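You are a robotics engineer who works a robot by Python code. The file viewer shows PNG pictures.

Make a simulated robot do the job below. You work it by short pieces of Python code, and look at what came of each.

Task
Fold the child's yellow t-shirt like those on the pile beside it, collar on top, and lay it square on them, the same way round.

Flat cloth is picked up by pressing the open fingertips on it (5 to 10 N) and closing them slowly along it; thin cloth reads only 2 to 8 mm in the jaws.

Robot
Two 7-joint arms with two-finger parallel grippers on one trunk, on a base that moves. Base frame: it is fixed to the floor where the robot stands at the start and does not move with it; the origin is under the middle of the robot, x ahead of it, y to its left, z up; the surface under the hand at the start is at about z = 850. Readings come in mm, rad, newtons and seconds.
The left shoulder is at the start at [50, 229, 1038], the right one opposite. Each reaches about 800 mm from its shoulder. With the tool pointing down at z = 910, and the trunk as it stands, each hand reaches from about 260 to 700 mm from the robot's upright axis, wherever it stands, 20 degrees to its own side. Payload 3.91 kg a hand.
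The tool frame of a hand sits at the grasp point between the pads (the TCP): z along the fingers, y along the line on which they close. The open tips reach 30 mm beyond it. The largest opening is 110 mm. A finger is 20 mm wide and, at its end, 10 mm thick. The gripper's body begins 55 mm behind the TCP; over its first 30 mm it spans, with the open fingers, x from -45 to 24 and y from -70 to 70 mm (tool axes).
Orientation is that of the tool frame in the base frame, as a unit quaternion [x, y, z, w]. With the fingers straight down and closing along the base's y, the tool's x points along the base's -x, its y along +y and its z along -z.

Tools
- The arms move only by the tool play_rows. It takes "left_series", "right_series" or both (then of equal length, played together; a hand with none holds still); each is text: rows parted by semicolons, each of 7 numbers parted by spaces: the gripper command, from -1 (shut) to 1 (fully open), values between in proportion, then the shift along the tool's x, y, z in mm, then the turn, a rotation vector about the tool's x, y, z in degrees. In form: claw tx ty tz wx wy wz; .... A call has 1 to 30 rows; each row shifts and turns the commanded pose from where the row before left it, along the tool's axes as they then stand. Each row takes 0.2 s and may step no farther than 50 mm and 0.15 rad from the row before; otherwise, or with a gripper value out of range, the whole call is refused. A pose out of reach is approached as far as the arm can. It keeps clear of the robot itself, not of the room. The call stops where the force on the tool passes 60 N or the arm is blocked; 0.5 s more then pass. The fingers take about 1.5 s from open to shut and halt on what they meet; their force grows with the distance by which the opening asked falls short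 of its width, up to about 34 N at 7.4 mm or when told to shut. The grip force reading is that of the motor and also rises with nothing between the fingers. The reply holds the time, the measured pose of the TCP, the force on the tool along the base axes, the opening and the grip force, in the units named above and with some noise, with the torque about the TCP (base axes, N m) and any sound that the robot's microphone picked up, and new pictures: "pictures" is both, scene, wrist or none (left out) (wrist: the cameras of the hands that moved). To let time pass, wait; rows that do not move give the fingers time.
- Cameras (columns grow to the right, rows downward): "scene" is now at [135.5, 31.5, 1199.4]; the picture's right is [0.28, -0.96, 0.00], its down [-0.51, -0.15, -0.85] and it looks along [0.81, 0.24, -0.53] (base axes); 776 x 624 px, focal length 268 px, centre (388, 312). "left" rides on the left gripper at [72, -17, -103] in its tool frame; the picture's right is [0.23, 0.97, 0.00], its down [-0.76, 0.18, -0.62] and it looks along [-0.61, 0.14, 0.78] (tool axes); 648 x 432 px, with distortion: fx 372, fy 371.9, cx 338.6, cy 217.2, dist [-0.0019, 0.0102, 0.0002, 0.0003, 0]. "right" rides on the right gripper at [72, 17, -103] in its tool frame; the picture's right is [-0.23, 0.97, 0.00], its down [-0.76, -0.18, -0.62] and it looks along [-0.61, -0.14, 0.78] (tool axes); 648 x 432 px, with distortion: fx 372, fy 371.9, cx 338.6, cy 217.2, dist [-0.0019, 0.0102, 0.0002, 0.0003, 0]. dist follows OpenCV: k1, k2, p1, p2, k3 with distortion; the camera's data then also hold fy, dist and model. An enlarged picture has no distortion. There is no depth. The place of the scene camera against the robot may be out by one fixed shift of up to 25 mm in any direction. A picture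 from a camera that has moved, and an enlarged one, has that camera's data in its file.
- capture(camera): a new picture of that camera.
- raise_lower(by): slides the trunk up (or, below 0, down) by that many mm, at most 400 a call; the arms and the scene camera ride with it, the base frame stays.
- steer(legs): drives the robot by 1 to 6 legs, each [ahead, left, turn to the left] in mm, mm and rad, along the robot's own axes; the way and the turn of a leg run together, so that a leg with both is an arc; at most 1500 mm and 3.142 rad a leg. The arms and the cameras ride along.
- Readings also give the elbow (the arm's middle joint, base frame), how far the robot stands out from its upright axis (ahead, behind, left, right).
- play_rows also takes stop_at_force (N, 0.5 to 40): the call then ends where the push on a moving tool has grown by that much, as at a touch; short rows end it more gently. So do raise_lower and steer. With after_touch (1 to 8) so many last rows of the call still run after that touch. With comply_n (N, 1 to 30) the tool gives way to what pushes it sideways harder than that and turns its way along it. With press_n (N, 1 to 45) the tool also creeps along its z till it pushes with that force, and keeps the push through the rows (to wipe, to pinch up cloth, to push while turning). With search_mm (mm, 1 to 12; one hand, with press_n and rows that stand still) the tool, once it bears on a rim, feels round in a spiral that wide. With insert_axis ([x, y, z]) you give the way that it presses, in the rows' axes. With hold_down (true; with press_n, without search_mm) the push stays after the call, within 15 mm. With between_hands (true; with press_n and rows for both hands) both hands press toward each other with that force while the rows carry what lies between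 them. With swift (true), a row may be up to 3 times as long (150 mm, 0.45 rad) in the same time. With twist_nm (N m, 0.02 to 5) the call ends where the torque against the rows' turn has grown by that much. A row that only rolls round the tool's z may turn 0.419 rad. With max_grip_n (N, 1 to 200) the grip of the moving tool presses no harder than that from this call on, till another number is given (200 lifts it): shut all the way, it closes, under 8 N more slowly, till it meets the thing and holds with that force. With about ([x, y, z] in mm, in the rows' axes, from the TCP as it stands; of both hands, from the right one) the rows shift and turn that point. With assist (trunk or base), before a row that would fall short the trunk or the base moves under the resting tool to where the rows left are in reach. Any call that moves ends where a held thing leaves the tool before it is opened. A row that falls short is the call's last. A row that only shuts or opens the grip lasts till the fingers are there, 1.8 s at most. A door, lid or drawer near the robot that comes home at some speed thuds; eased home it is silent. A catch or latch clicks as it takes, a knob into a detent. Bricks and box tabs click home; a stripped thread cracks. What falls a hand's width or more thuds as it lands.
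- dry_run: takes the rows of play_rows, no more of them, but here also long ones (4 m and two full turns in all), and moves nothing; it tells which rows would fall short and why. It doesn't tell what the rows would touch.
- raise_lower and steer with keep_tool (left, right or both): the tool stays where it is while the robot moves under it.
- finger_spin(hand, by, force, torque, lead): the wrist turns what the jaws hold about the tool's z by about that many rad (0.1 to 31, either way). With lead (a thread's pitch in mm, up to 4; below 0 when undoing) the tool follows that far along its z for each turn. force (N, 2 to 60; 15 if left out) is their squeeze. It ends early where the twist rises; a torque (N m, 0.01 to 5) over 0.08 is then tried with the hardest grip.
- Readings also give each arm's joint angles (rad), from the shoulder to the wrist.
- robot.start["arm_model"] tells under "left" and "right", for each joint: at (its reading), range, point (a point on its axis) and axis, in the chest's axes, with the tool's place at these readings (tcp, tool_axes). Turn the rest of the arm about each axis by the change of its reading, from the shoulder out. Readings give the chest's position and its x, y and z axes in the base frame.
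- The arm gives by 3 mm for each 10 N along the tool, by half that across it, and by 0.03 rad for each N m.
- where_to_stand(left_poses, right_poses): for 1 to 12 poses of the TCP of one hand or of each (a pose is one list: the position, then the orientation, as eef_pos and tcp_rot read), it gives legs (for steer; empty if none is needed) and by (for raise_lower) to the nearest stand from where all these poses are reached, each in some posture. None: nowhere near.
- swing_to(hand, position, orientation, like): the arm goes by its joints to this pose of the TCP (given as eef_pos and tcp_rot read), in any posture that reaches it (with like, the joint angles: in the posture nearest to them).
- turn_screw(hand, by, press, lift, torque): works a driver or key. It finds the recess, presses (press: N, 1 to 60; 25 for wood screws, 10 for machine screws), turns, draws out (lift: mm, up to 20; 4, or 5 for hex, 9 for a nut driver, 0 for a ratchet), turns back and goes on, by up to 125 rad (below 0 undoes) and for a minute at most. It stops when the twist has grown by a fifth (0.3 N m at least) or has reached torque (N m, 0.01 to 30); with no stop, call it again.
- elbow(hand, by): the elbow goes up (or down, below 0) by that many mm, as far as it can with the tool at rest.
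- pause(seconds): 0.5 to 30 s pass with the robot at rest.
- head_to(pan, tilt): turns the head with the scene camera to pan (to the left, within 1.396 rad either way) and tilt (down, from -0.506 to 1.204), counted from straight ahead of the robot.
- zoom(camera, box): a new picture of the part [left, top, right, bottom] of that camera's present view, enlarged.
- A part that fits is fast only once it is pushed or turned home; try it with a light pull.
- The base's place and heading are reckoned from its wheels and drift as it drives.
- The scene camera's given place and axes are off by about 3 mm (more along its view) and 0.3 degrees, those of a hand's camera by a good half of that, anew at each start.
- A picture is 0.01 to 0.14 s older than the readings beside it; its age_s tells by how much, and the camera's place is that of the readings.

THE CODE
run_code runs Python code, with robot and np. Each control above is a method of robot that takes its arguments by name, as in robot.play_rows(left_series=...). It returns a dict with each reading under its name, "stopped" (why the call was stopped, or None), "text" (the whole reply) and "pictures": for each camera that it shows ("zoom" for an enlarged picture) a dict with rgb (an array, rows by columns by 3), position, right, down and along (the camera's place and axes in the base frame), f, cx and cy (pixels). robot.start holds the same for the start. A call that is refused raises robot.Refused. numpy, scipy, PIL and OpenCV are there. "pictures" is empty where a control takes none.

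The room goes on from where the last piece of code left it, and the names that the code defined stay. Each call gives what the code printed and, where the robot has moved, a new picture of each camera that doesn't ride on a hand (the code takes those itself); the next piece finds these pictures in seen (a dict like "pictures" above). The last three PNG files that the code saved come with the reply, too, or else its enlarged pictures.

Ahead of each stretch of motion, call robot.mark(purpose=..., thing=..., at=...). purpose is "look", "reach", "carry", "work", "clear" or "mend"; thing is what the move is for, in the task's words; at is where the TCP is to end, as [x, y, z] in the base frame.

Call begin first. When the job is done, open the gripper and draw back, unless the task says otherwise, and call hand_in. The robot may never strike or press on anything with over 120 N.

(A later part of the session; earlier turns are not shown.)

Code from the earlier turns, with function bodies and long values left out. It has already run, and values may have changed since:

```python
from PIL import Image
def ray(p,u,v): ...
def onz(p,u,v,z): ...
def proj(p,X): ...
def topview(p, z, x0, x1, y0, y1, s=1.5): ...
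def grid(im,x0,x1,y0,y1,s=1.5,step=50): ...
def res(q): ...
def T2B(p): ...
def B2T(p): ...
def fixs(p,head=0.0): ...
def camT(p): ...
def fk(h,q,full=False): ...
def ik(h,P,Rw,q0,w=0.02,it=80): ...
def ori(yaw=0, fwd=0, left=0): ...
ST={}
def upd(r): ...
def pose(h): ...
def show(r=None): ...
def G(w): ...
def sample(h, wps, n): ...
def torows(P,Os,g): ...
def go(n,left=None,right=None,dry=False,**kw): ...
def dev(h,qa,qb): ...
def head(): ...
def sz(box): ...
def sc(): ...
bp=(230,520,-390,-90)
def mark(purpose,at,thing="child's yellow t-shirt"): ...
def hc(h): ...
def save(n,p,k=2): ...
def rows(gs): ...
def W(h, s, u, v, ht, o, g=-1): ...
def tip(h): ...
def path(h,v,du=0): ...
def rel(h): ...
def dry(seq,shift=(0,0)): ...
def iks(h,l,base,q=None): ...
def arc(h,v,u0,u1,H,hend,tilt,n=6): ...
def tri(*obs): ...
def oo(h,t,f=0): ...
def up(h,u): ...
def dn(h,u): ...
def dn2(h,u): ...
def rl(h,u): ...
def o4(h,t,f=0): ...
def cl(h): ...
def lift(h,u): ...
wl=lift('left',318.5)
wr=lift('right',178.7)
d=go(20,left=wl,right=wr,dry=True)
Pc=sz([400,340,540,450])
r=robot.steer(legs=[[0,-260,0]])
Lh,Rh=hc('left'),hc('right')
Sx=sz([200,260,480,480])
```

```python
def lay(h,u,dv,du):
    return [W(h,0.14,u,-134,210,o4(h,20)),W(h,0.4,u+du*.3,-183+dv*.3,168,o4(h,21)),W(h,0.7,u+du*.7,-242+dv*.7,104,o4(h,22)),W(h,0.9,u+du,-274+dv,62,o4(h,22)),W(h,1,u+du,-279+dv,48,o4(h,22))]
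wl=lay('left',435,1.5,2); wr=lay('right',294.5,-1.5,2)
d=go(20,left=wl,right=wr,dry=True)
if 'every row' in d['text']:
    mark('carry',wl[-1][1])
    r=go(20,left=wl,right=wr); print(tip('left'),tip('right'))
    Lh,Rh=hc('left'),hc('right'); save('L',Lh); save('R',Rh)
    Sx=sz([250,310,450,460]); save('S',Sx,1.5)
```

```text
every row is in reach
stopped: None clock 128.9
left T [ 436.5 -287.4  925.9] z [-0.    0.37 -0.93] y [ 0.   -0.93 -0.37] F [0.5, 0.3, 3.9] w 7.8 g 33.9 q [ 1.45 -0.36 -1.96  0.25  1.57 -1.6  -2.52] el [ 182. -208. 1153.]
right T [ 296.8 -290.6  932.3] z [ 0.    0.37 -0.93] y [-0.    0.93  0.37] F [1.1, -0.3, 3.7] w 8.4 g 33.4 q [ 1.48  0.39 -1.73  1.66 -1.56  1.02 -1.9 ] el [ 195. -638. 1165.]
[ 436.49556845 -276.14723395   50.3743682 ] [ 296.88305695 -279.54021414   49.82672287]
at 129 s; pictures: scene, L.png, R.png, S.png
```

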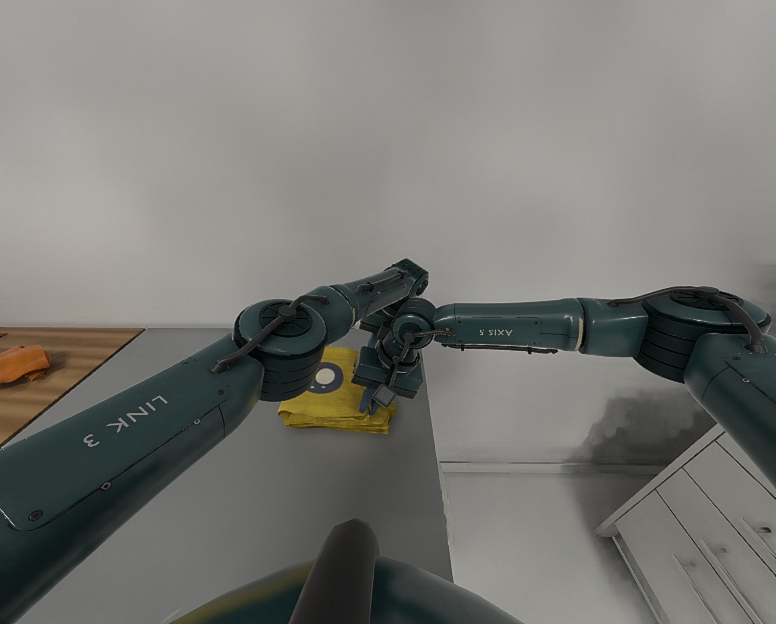

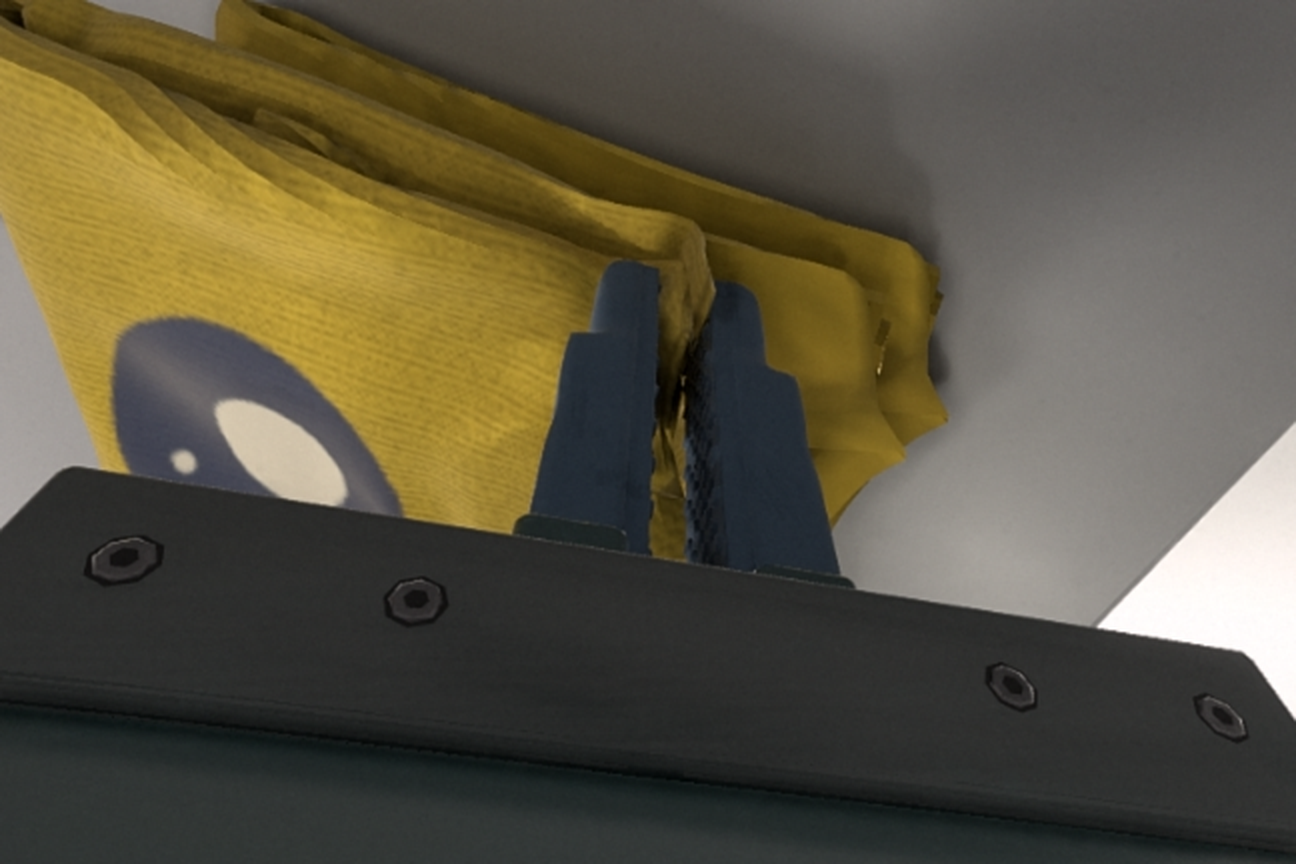

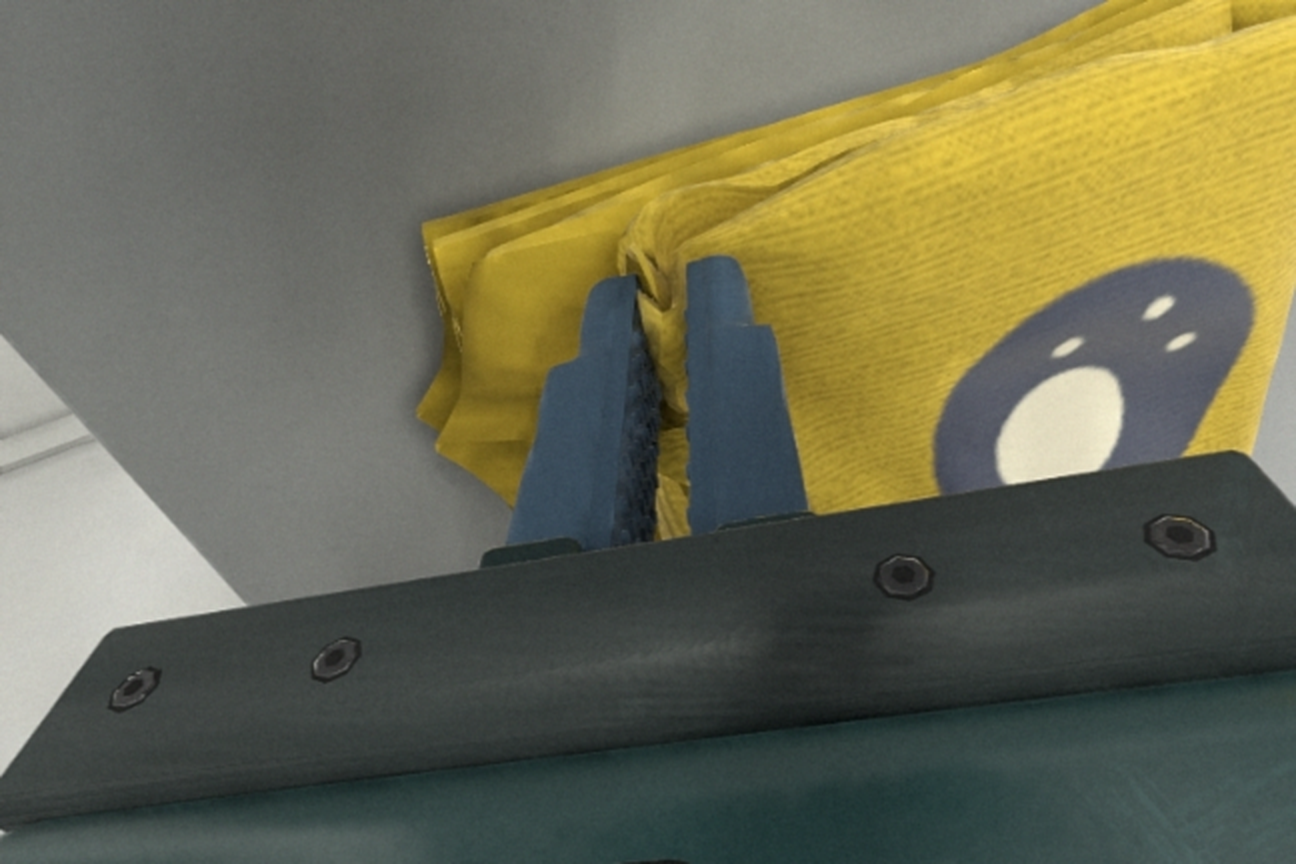

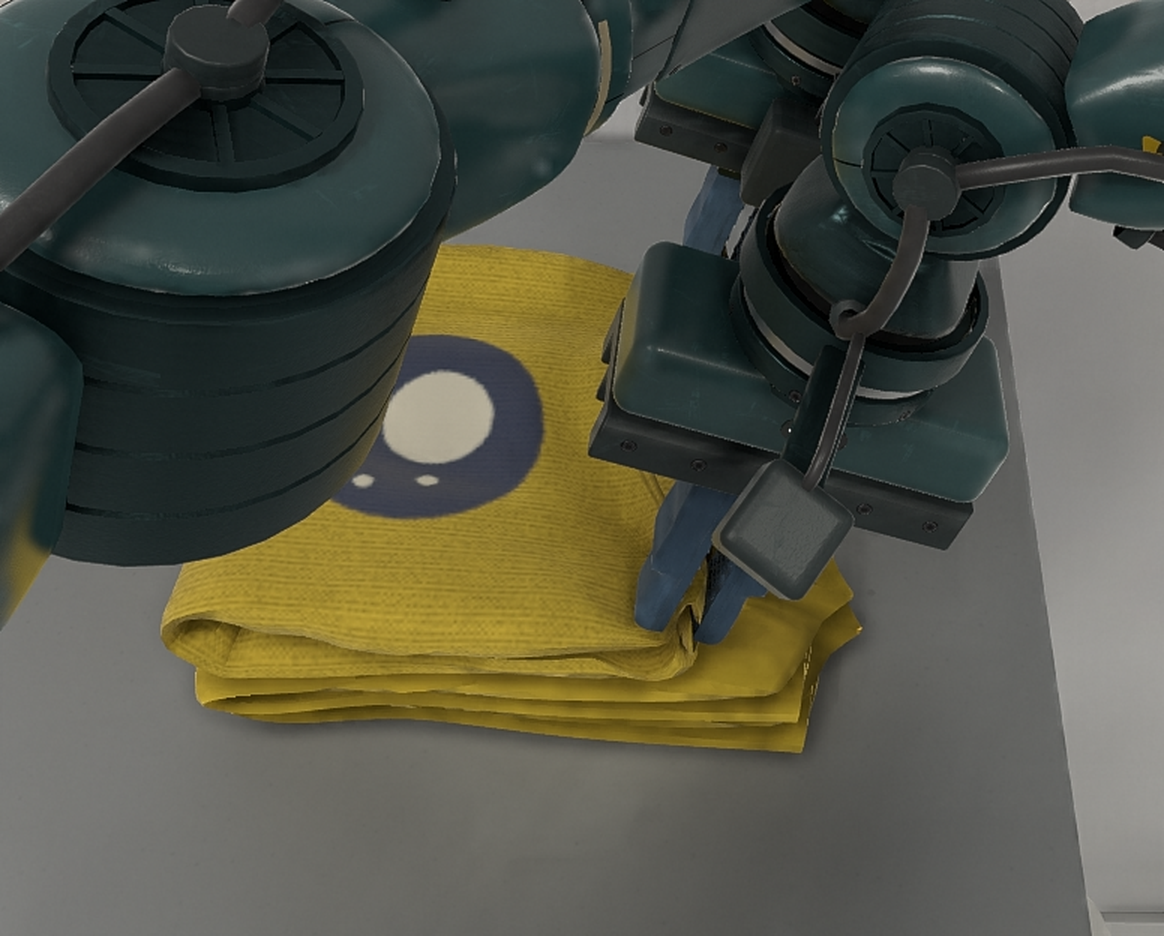

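```python
k=1.5
print('nose near',[onz(Sx,161/k,630/k,z).round(1) for z in (900,908,916)],'pile nose',onz(Sx,196/k,700/k,880).round(1))
print('dot3',tri((Sx,427/k,480/k),(Rh,1068/2,347/2)),'dot2',tri((Sx,363/k,481/k),(Rh,1159/2,307/2)))
print('disk',tri((Sx,438/k,417/k),(Lh,282/2,455/2),(Rh,1060/2,430/2)))
print('dot1',tri((Lh,184/2,462/2),(Rh,1181/2,342/2)))
print('near edge',[onz(Sx,u/k,v/k,900).round(1) for u,v in ((260,678),(450,672),(640,681))])
print('far edge',[onz(Lh,u/2,v/2,900).round(1) for u,v in ((100,5),(400,105),(650,208))])
print('nose R',[onz(Rh,u/2,v/2,915).round(1) for u,v in ((1292,300),(1258,445))],'nose L',[onz(Lh,u/2,v/2,908).round(1) for u,v in ((5,220),(98,462))])
```

```text
nose near [array([ 289.6, -108.1,  900. ]), array([ 284. , -111.9,  908. ]), array([ 278.4, -115.6,  916. ])] pile nose [ 277.4 -119.1  880. ]
dot3 (array([ 339.6, -187.9,  916.9]), array([1.7, 1.7])) dot2 (array([ 334. , -167.9,  923. ]), array([1.7, 1.7]))
disk (array([ 364.8, -188.4,  919.2]), array([1.7, 0.9, 1.4]))
dot1 (array([ 349.1, -159.1,  924.1]), array([0.6, 0.6]))
near edge [array([ 272.2, -145.6,  900. ]), array([ 274.5, -205.7,  900. ]), array([ 271.5, -266.7,  900. ])]
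far edge [array([ 452.4, -132.9,  900. ]), array([ 455.9, -210.4,  900. ]), array([ 454.9, -266. ,  900. ])]
nose R [array([ 363.7, -104.8,  915. ]), array([422.2, -98.1, 915. ])] nose L [array([388.5, -89.9, 908. ]), array([302.4, -95.3, 908. ])]
at 129 s; pictures: none, as the robot has not moved
```

```python
def rl(h):
    u,v,ht=tip(h)
    return [W(h,0.2,u,v-4,ht+6,o4(h,21),-1),W(h,0.6,u,v-12,ht+11,o4(h,19),G(32)),W(h,0.8,u,v-20,ht+35,o4(h,15),G(40)),W(h,1,u,v-16,ht+75,o4(h,9),G(46))]
wl=rl('left'); wr=rl('right')
d=go(12,left=wl,right=wr,dry=True)
if 'every row' in d['text']:
    mark('clear',wl[-1][1])
    r=go(12,left=wl,right=wr)
    Lh,Rh=hc('left'),hc('right'); save('L',Lh); save('R',Rh)
    Sx=sz([250,310,450,460]); save('S',Sx,1.5)
```

```text
every row is in reach
stopped: None clock 132.1
left T [ 436.8 -297.2 1000.7] z [-0.    0.15 -0.99] y [ 0.   -0.99 -0.15] F [0.6, 0.4, -0.3] w 47.0 g 0.1 q [ 1.65 -0.11 -1.83  0.67  1.72 -1.58 -2.38] el [ 207. -134. 1214.]
right T [ 297.  -300.9 1007.9] z [-0.    0.16 -0.99] y [0.   0.99 0.16] F [0.3, 0.4, 0.4] w 46.4 g 0.1 q [ 1.68  0.32 -1.7   1.64 -1.42  1.31 -1.83] el [ 202. -615. 1225.]
at 132 s; pictures: scene, L.png, R.png, S.png
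```

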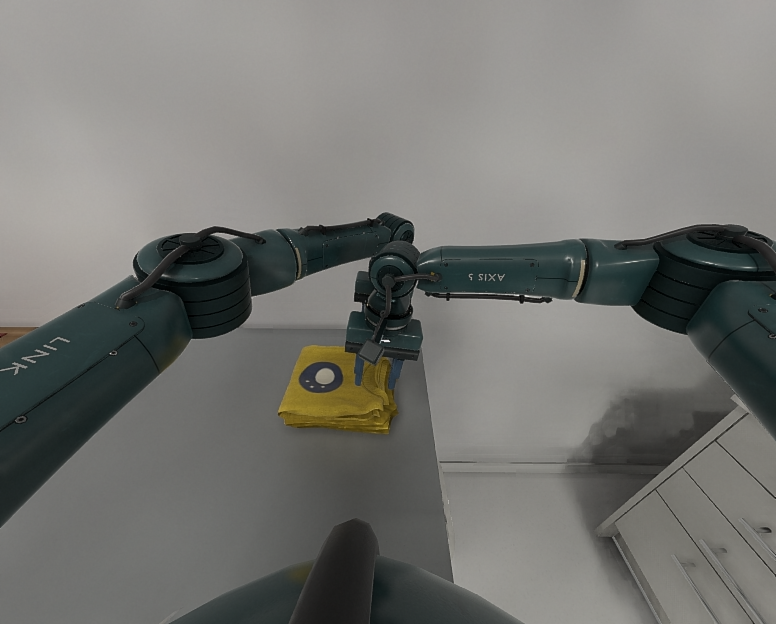

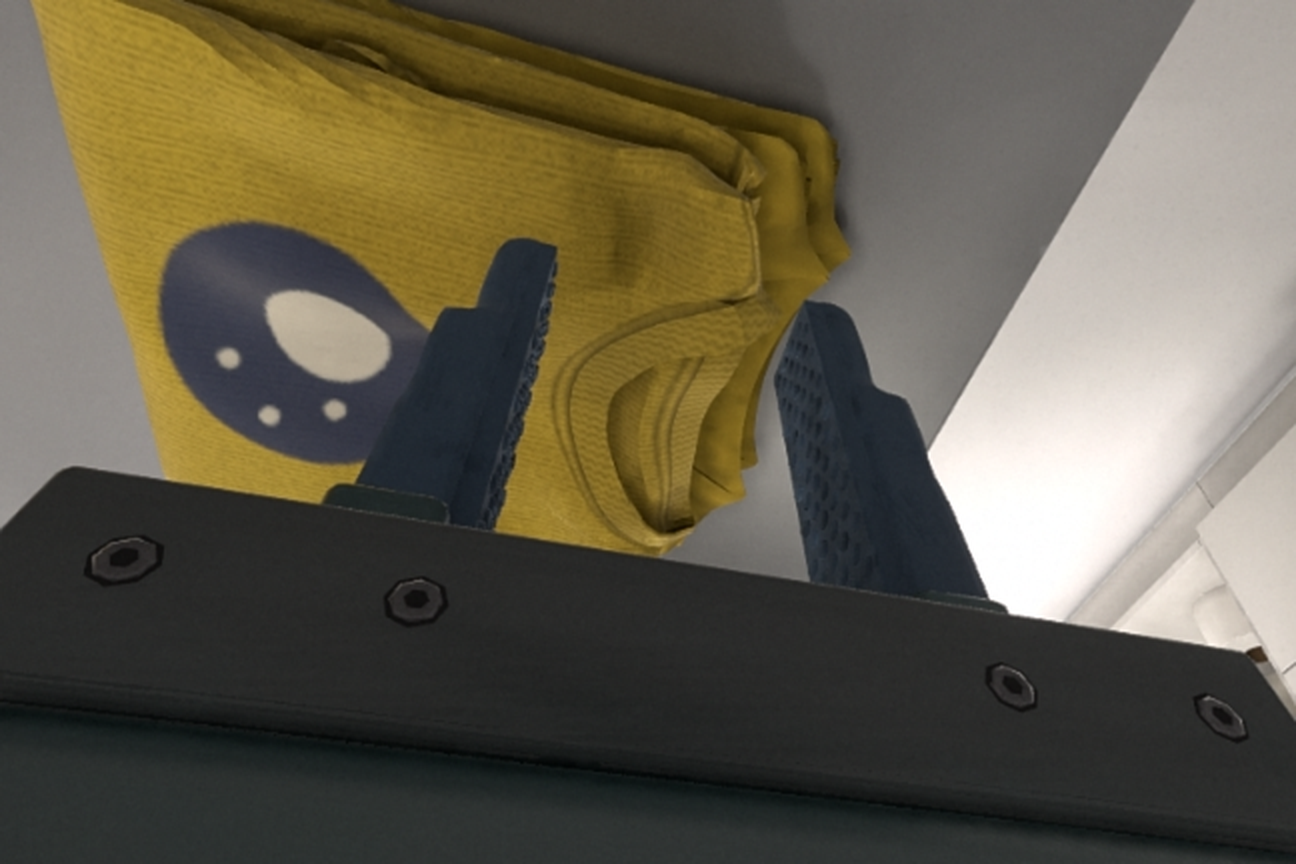

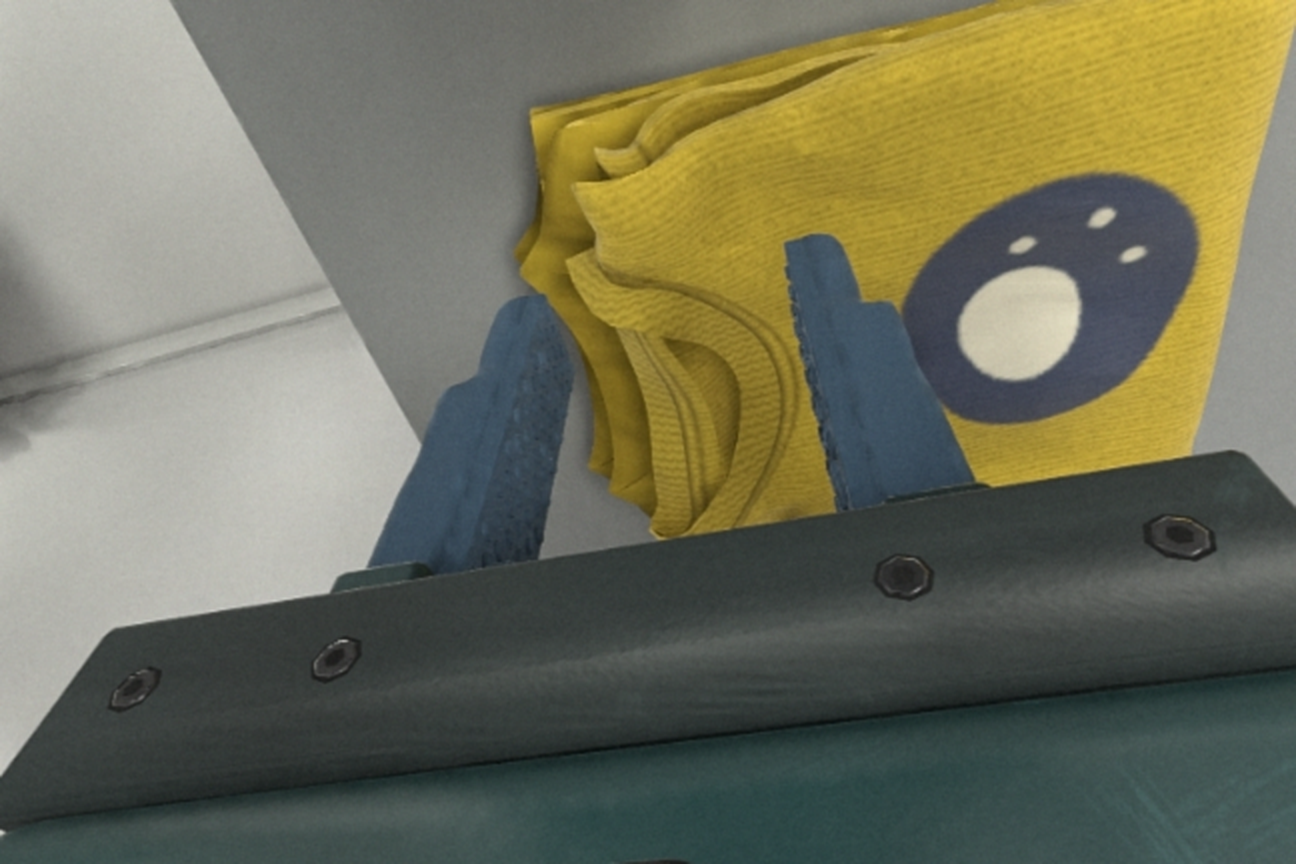

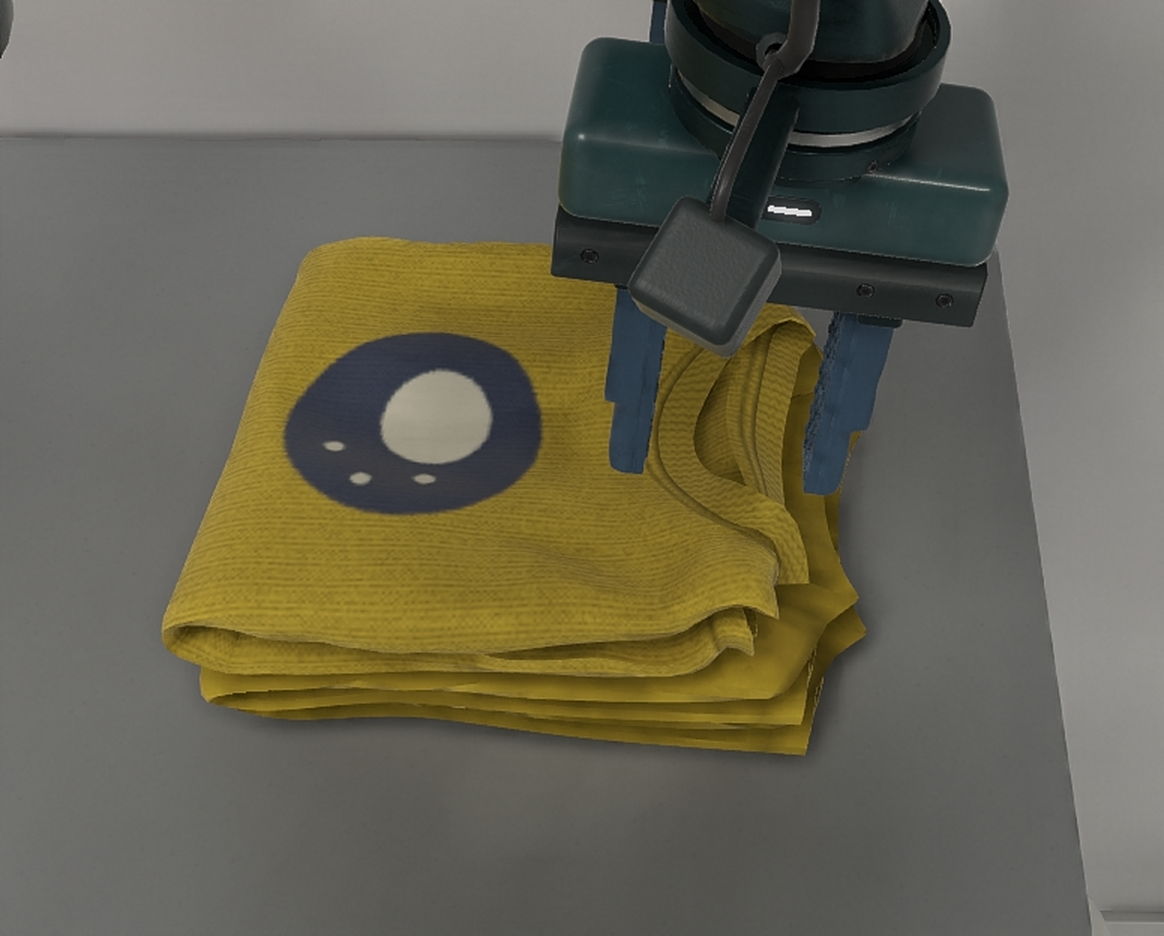

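```python
print('dot1',tri((Sx,334/k,446/k),(Lh,228/2,358/2),(Rh,1133/2,254/2)))
print('dot2',tri((Sx,360/k,479/k),(Lh,269/2,416/2),(Rh,1102/2,217/2)))
print('dot3',tri((Sx,425/k,479/k),(Lh,335/2,410/2),(Rh,1022/2,245/2)))
print('disk',tri((Sx,436/k,416/k),(Lh,328/2,336/2),(Rh,1020/2,324/2)))
print('near collar tip',tri((Sx,808/k,583/k),(Rh,567/2,262/2),(Lh,685/2,545/2)))
print('far collar tip',tri((Sx,815/k,335/k),(Rh,652/2,530/2),(Lh,778/2,322/2)))
print('neck front',tri((Sx,695/k,420/k),(Rh,738/2,410/2),(Lh,608/2,430/2)))
print('near shoulder',tri((Sx,777/k,617/k),(Rh,572/2,183/2)),'near hem',tri((Sx,753/k,655/k),(Rh,594/2,149/2)))
print('pile collar tip',tri((Sx,858/k,602/k),(Rh,520/2,273/2),(Lh,745/2,497/2)))
Lz=camT(robot.zoom(camera='left',box=[260,30,450,200])['pictures']['zoom']); save('Lz',Lz,2)
Sy=sz([335,380,405,440]); save('S',Sy,1.6)
Image.fromarray(np.hstack([grid(topview(p,z,*bp,s=2.0),*bp,s=2.0,step=25) for p,z in ((Sx,912),(Lh,910),(Rh,916))])).save('top.png')
```

```text
dot1 (array([ 349.7, -154.9,  923. ]), array([2.3, 0.8, 2.5]))
dot2 (array([ 332.6, -168.4,  926. ]), array([2.2, 0.8, 2.4]))
dot3 (array([ 337.8, -188.5,  920. ]), array([2.2, 0.6, 2.4]))
disk (array([ 366.4, -187.1,  919.4]), array([2.1, 0.7, 2.2]))
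near collar tip (array([ 307.3, -318.8,  906.5]), array([3.3, 3.7, 2.7]))
far collar tip (array([ 411.7, -321.5,  916. ]), array([2.4, 2.7, 2.2]))
neck front (array([ 363.7, -280.7,  923.2]), array([3.5, 4. , 1.1]))
near shoulder (array([ 288.6, -310.7,  909.4]), array([0.8, 0.8])) near hem (array([ 286.5, -302.7,  891.9]), array([0.8, 0.8]))
pile collar tip (array([ 317.1, -336.9,  882. ]), array([2.6, 3.2, 1.9]))
at 132 s; pictures: Lz.png, S.png, top.png
```

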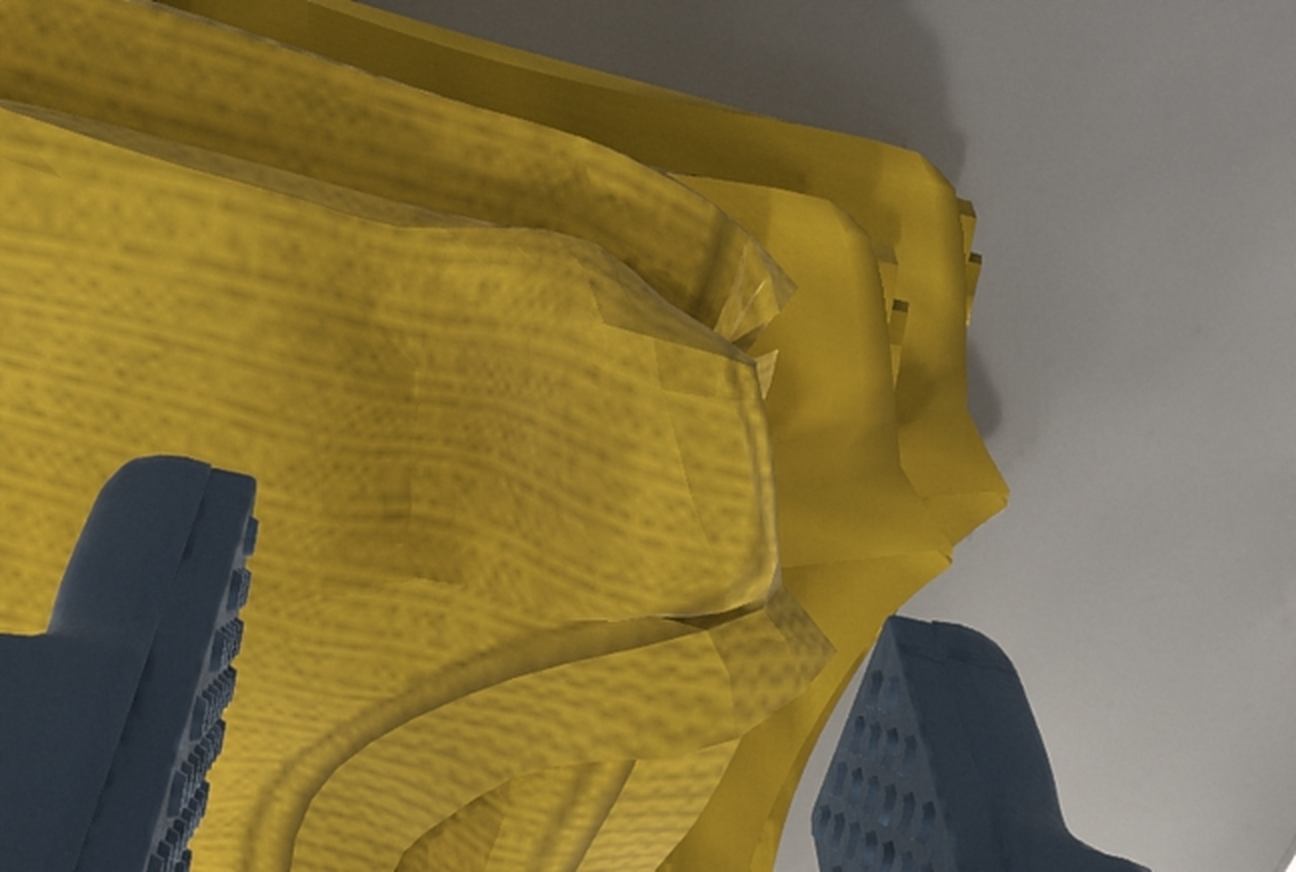

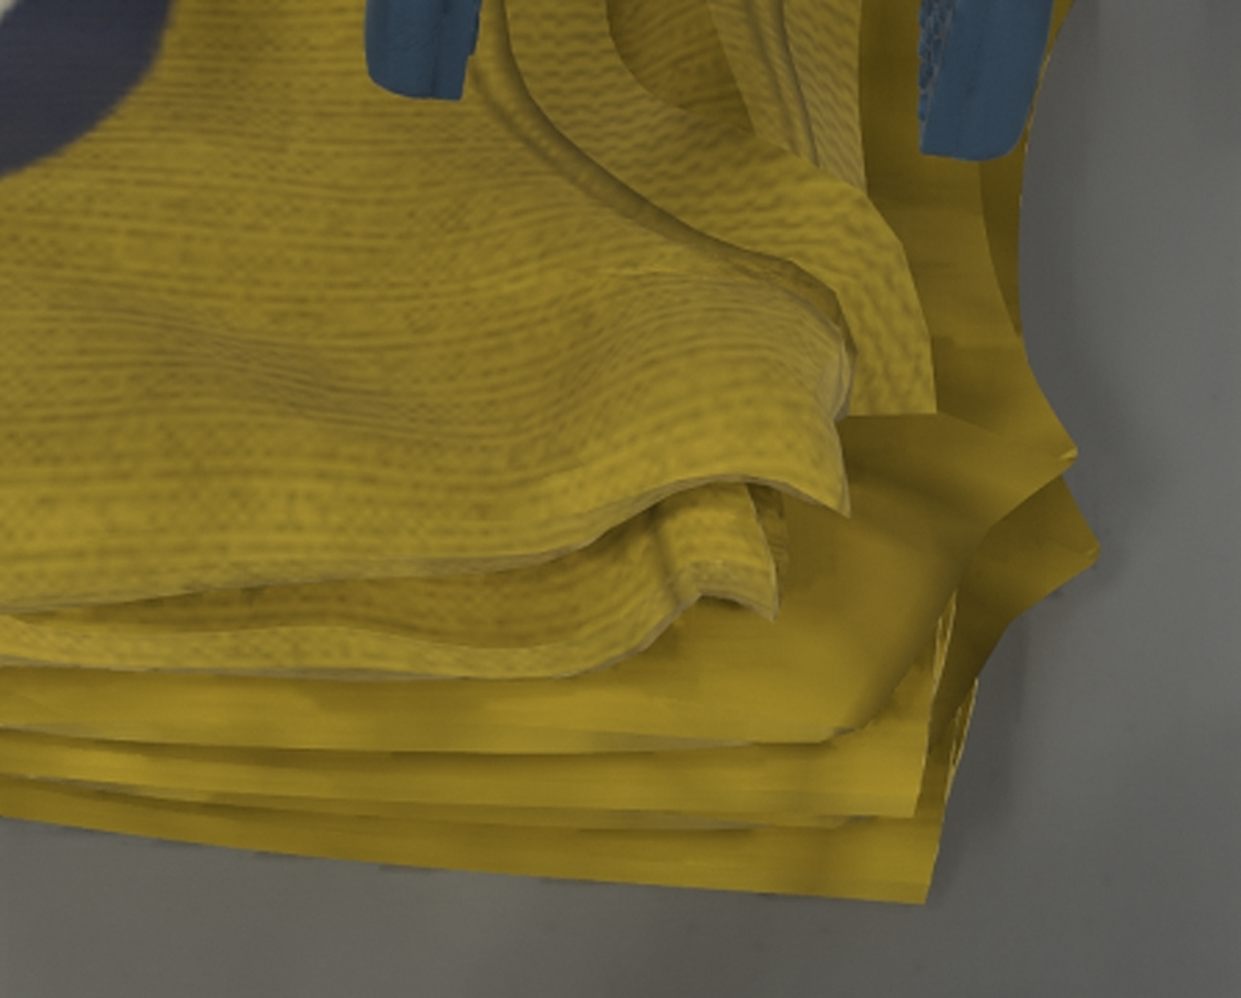

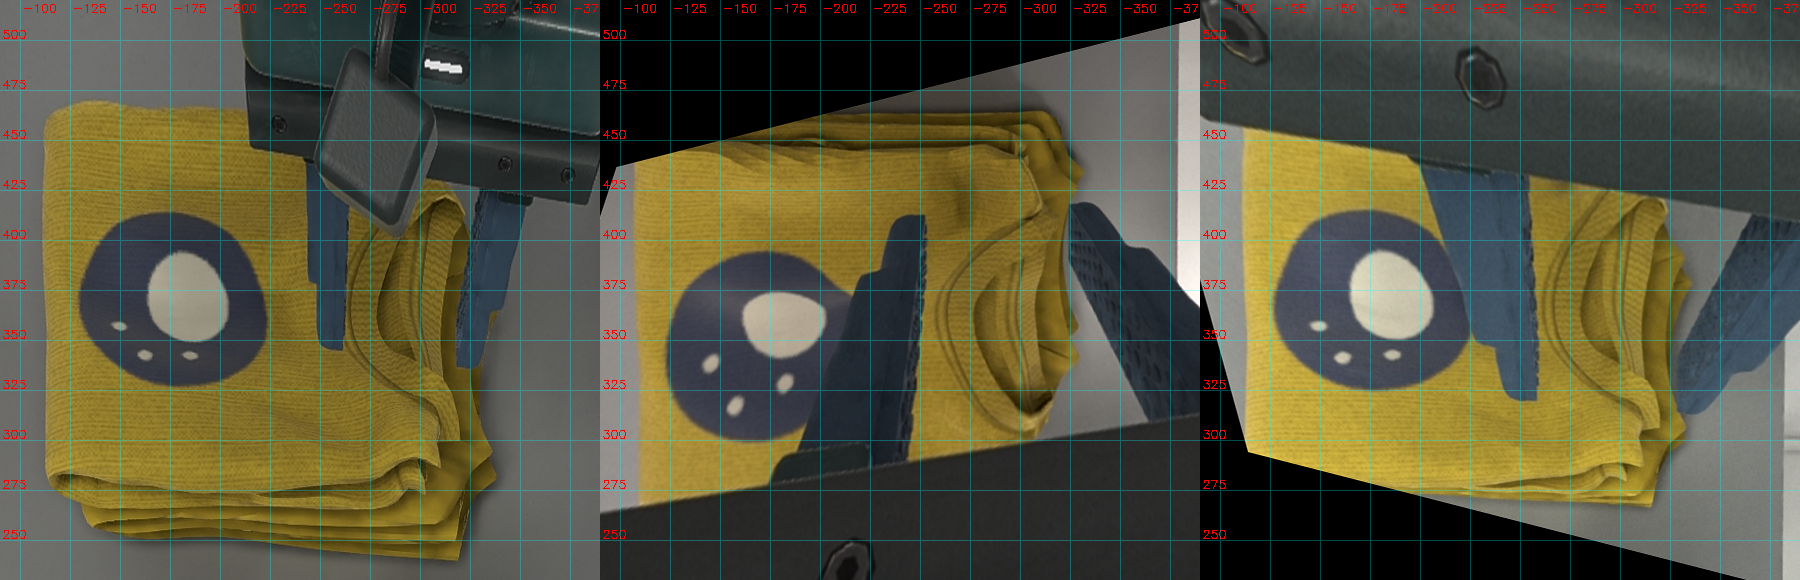

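```python
def pat(h,u): return [W(h,0.5,u,-284,85,o4(h,3),G(14)),W(h,0.75,u,-286,64,o4(h,1),G(12)),W(h,1,u,-296,55,o4(h,0),G(12))]
wl=pat('left',433); wr=pat('right',298)
d=go(10,left=wl,right=wr,dry=True)
if 'every row' in d['text']:
    mark('work',wl[-1][1])
    r=go(10,left=wl,right=wr)
    wl=[W('left',0.25,433,-300,85,o4('left',0),G(14)),W('left',0.5,425,-270,140,o4('left',0),G(50)),W('left',1,330,-90,215,ori(-150),1)]
    wr=[W('right',0.25,298,-300,85,o4('right',0),G(14)),W('right',0.5,290,-325,140,o4('right',0),G(50)),W('right',1,260,-490,215,ori(-20),1)]
    d=go(14,left=wl,right=wr,dry=True)
    if 'every row' in d['text']:
        mark('clear',wl[-1][1])
        r=go(14,left=wl,right=wr)
    Lh,Rh=hc('left'),hc('right')
    Sx=sz([260,325,420,450]); save('S',Sx,2)
    Image.fromarray(np.hstack([grid(topview(Sx,z,*bp,s=2.2),*bp,s=2.2,step=25) for z in (886,912)])).save('top.png')
```

```text
every row is in reach
stopped: None clock 134.7
left T [ 433.2 -296.1  932.6] z [ 0.    0.01 -1.  ] y [-0.   -1.   -0.01] F [0.4, 0.5, 0.4] w 11.3 g 0.1 q [ 1.52 -0.   -1.78  0.79  1.68 -1.39 -2.35] el [ 211. -101. 1176.]
right T [ 297.6 -295.2  938.7] z [-0.  0. -1.] y [-0.  1.  0.] F [-0.1, 0.5, 0.4] w 11.0 g 0.1 q [ 1.61  0.18 -1.82  1.52 -1.52  1.33 -1.8 ] el [ 212. -574. 1200.]
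every row is in reach
stopped: None clock 138.1
left T [ 330.5  -88.6 1092.4] z [ 0. -0. -1.] y [ 0.5  -0.87  0.  ] F [0.5, 0.4, -0.2] w 109.9 g 0.0 q [ 1.9   0.8  -1.72  1.67  1.81 -1.62 -1.75] el [ 120.  128. 1260.]
right T [ 260.3 -490.8 1099.5] z [ 0.  0. -1.] y [0.34 0.94 0.  ] F [0.2, 0.2, -0.1] w 109.9 g 0.2 q [ 1.94  0.83 -1.68  1.96 -1.28  1.63 -1.67] el [ 114. -753. 1267.]
at 138 s; pictures: scene, S.png, top.png
```

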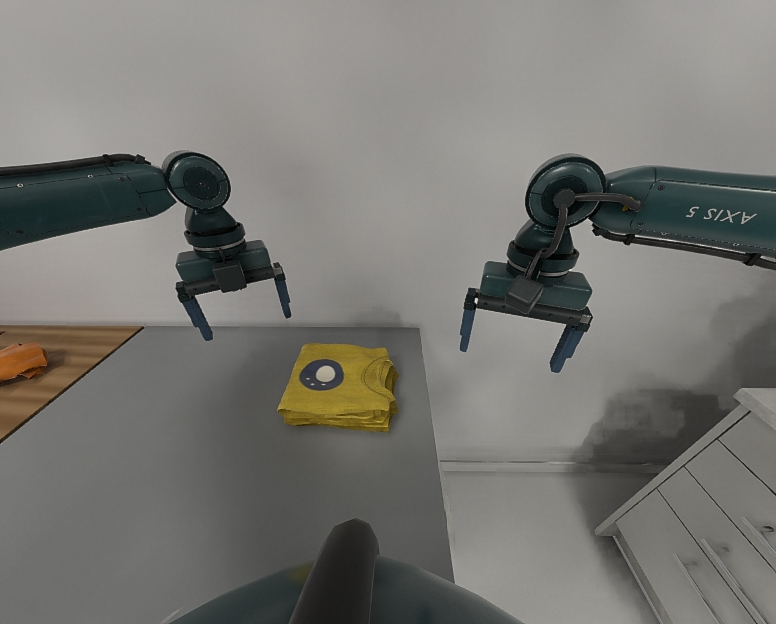

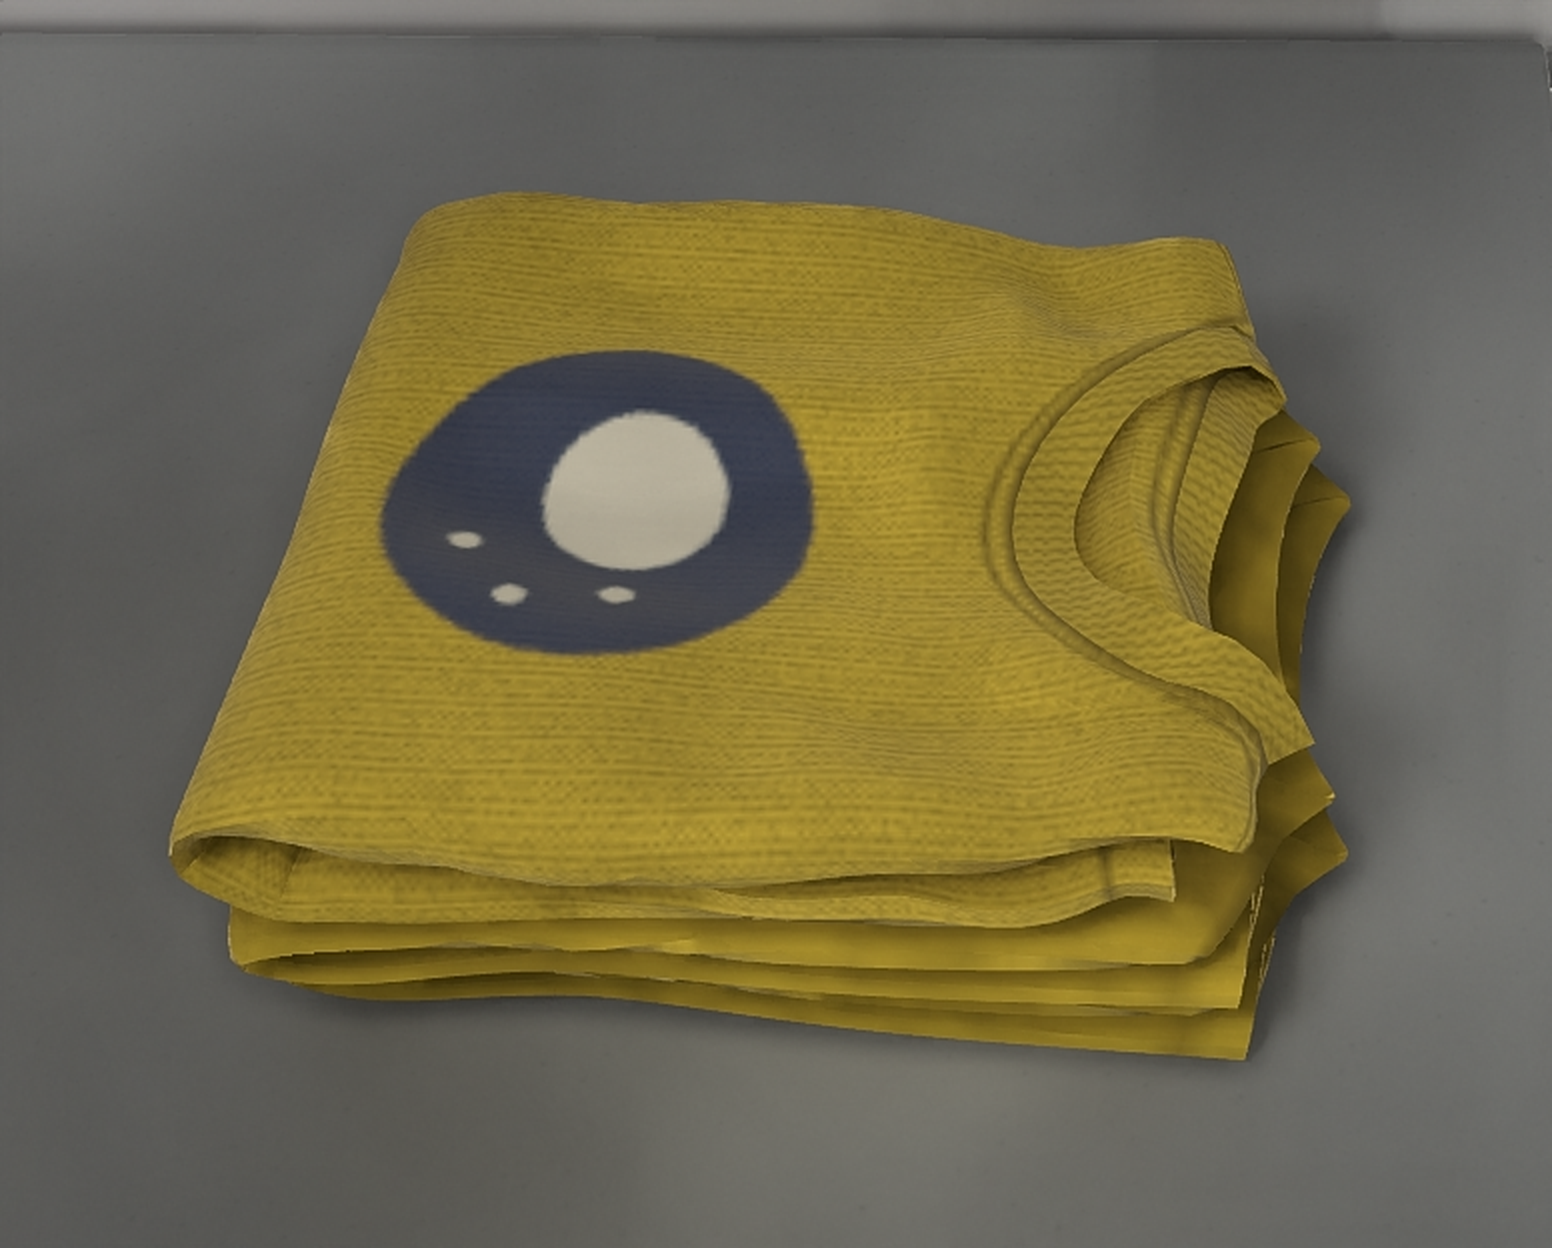

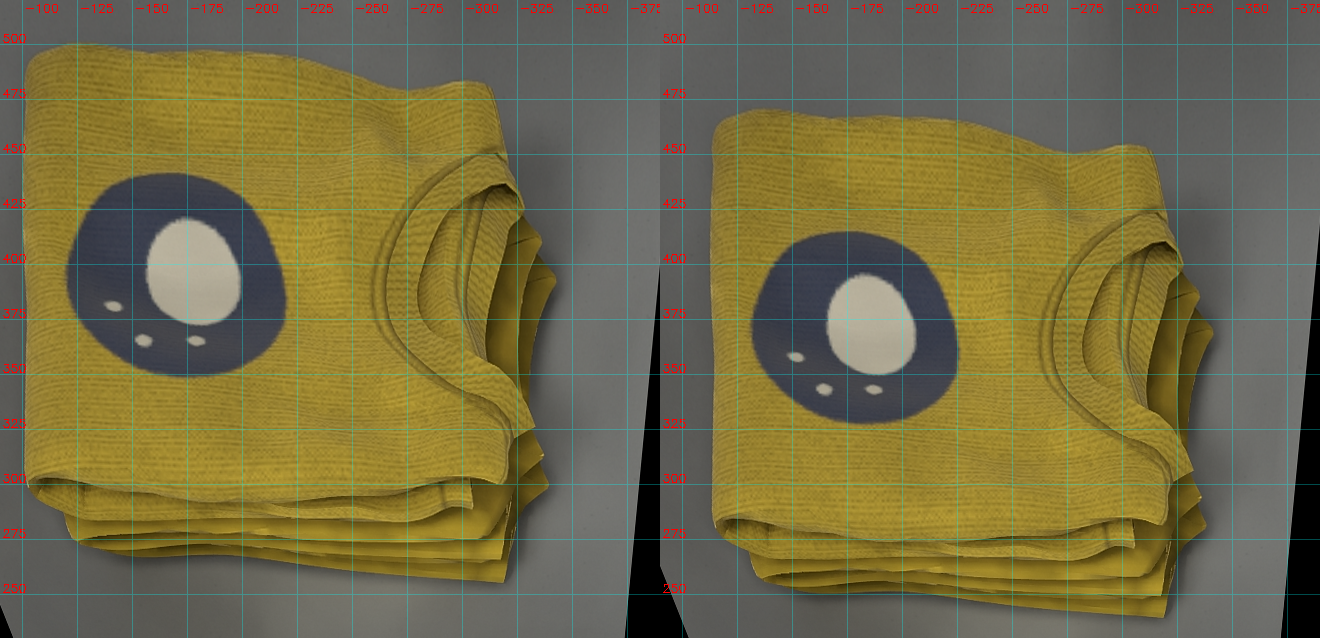

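Request:
hand_in()

```text
Handed in.
```

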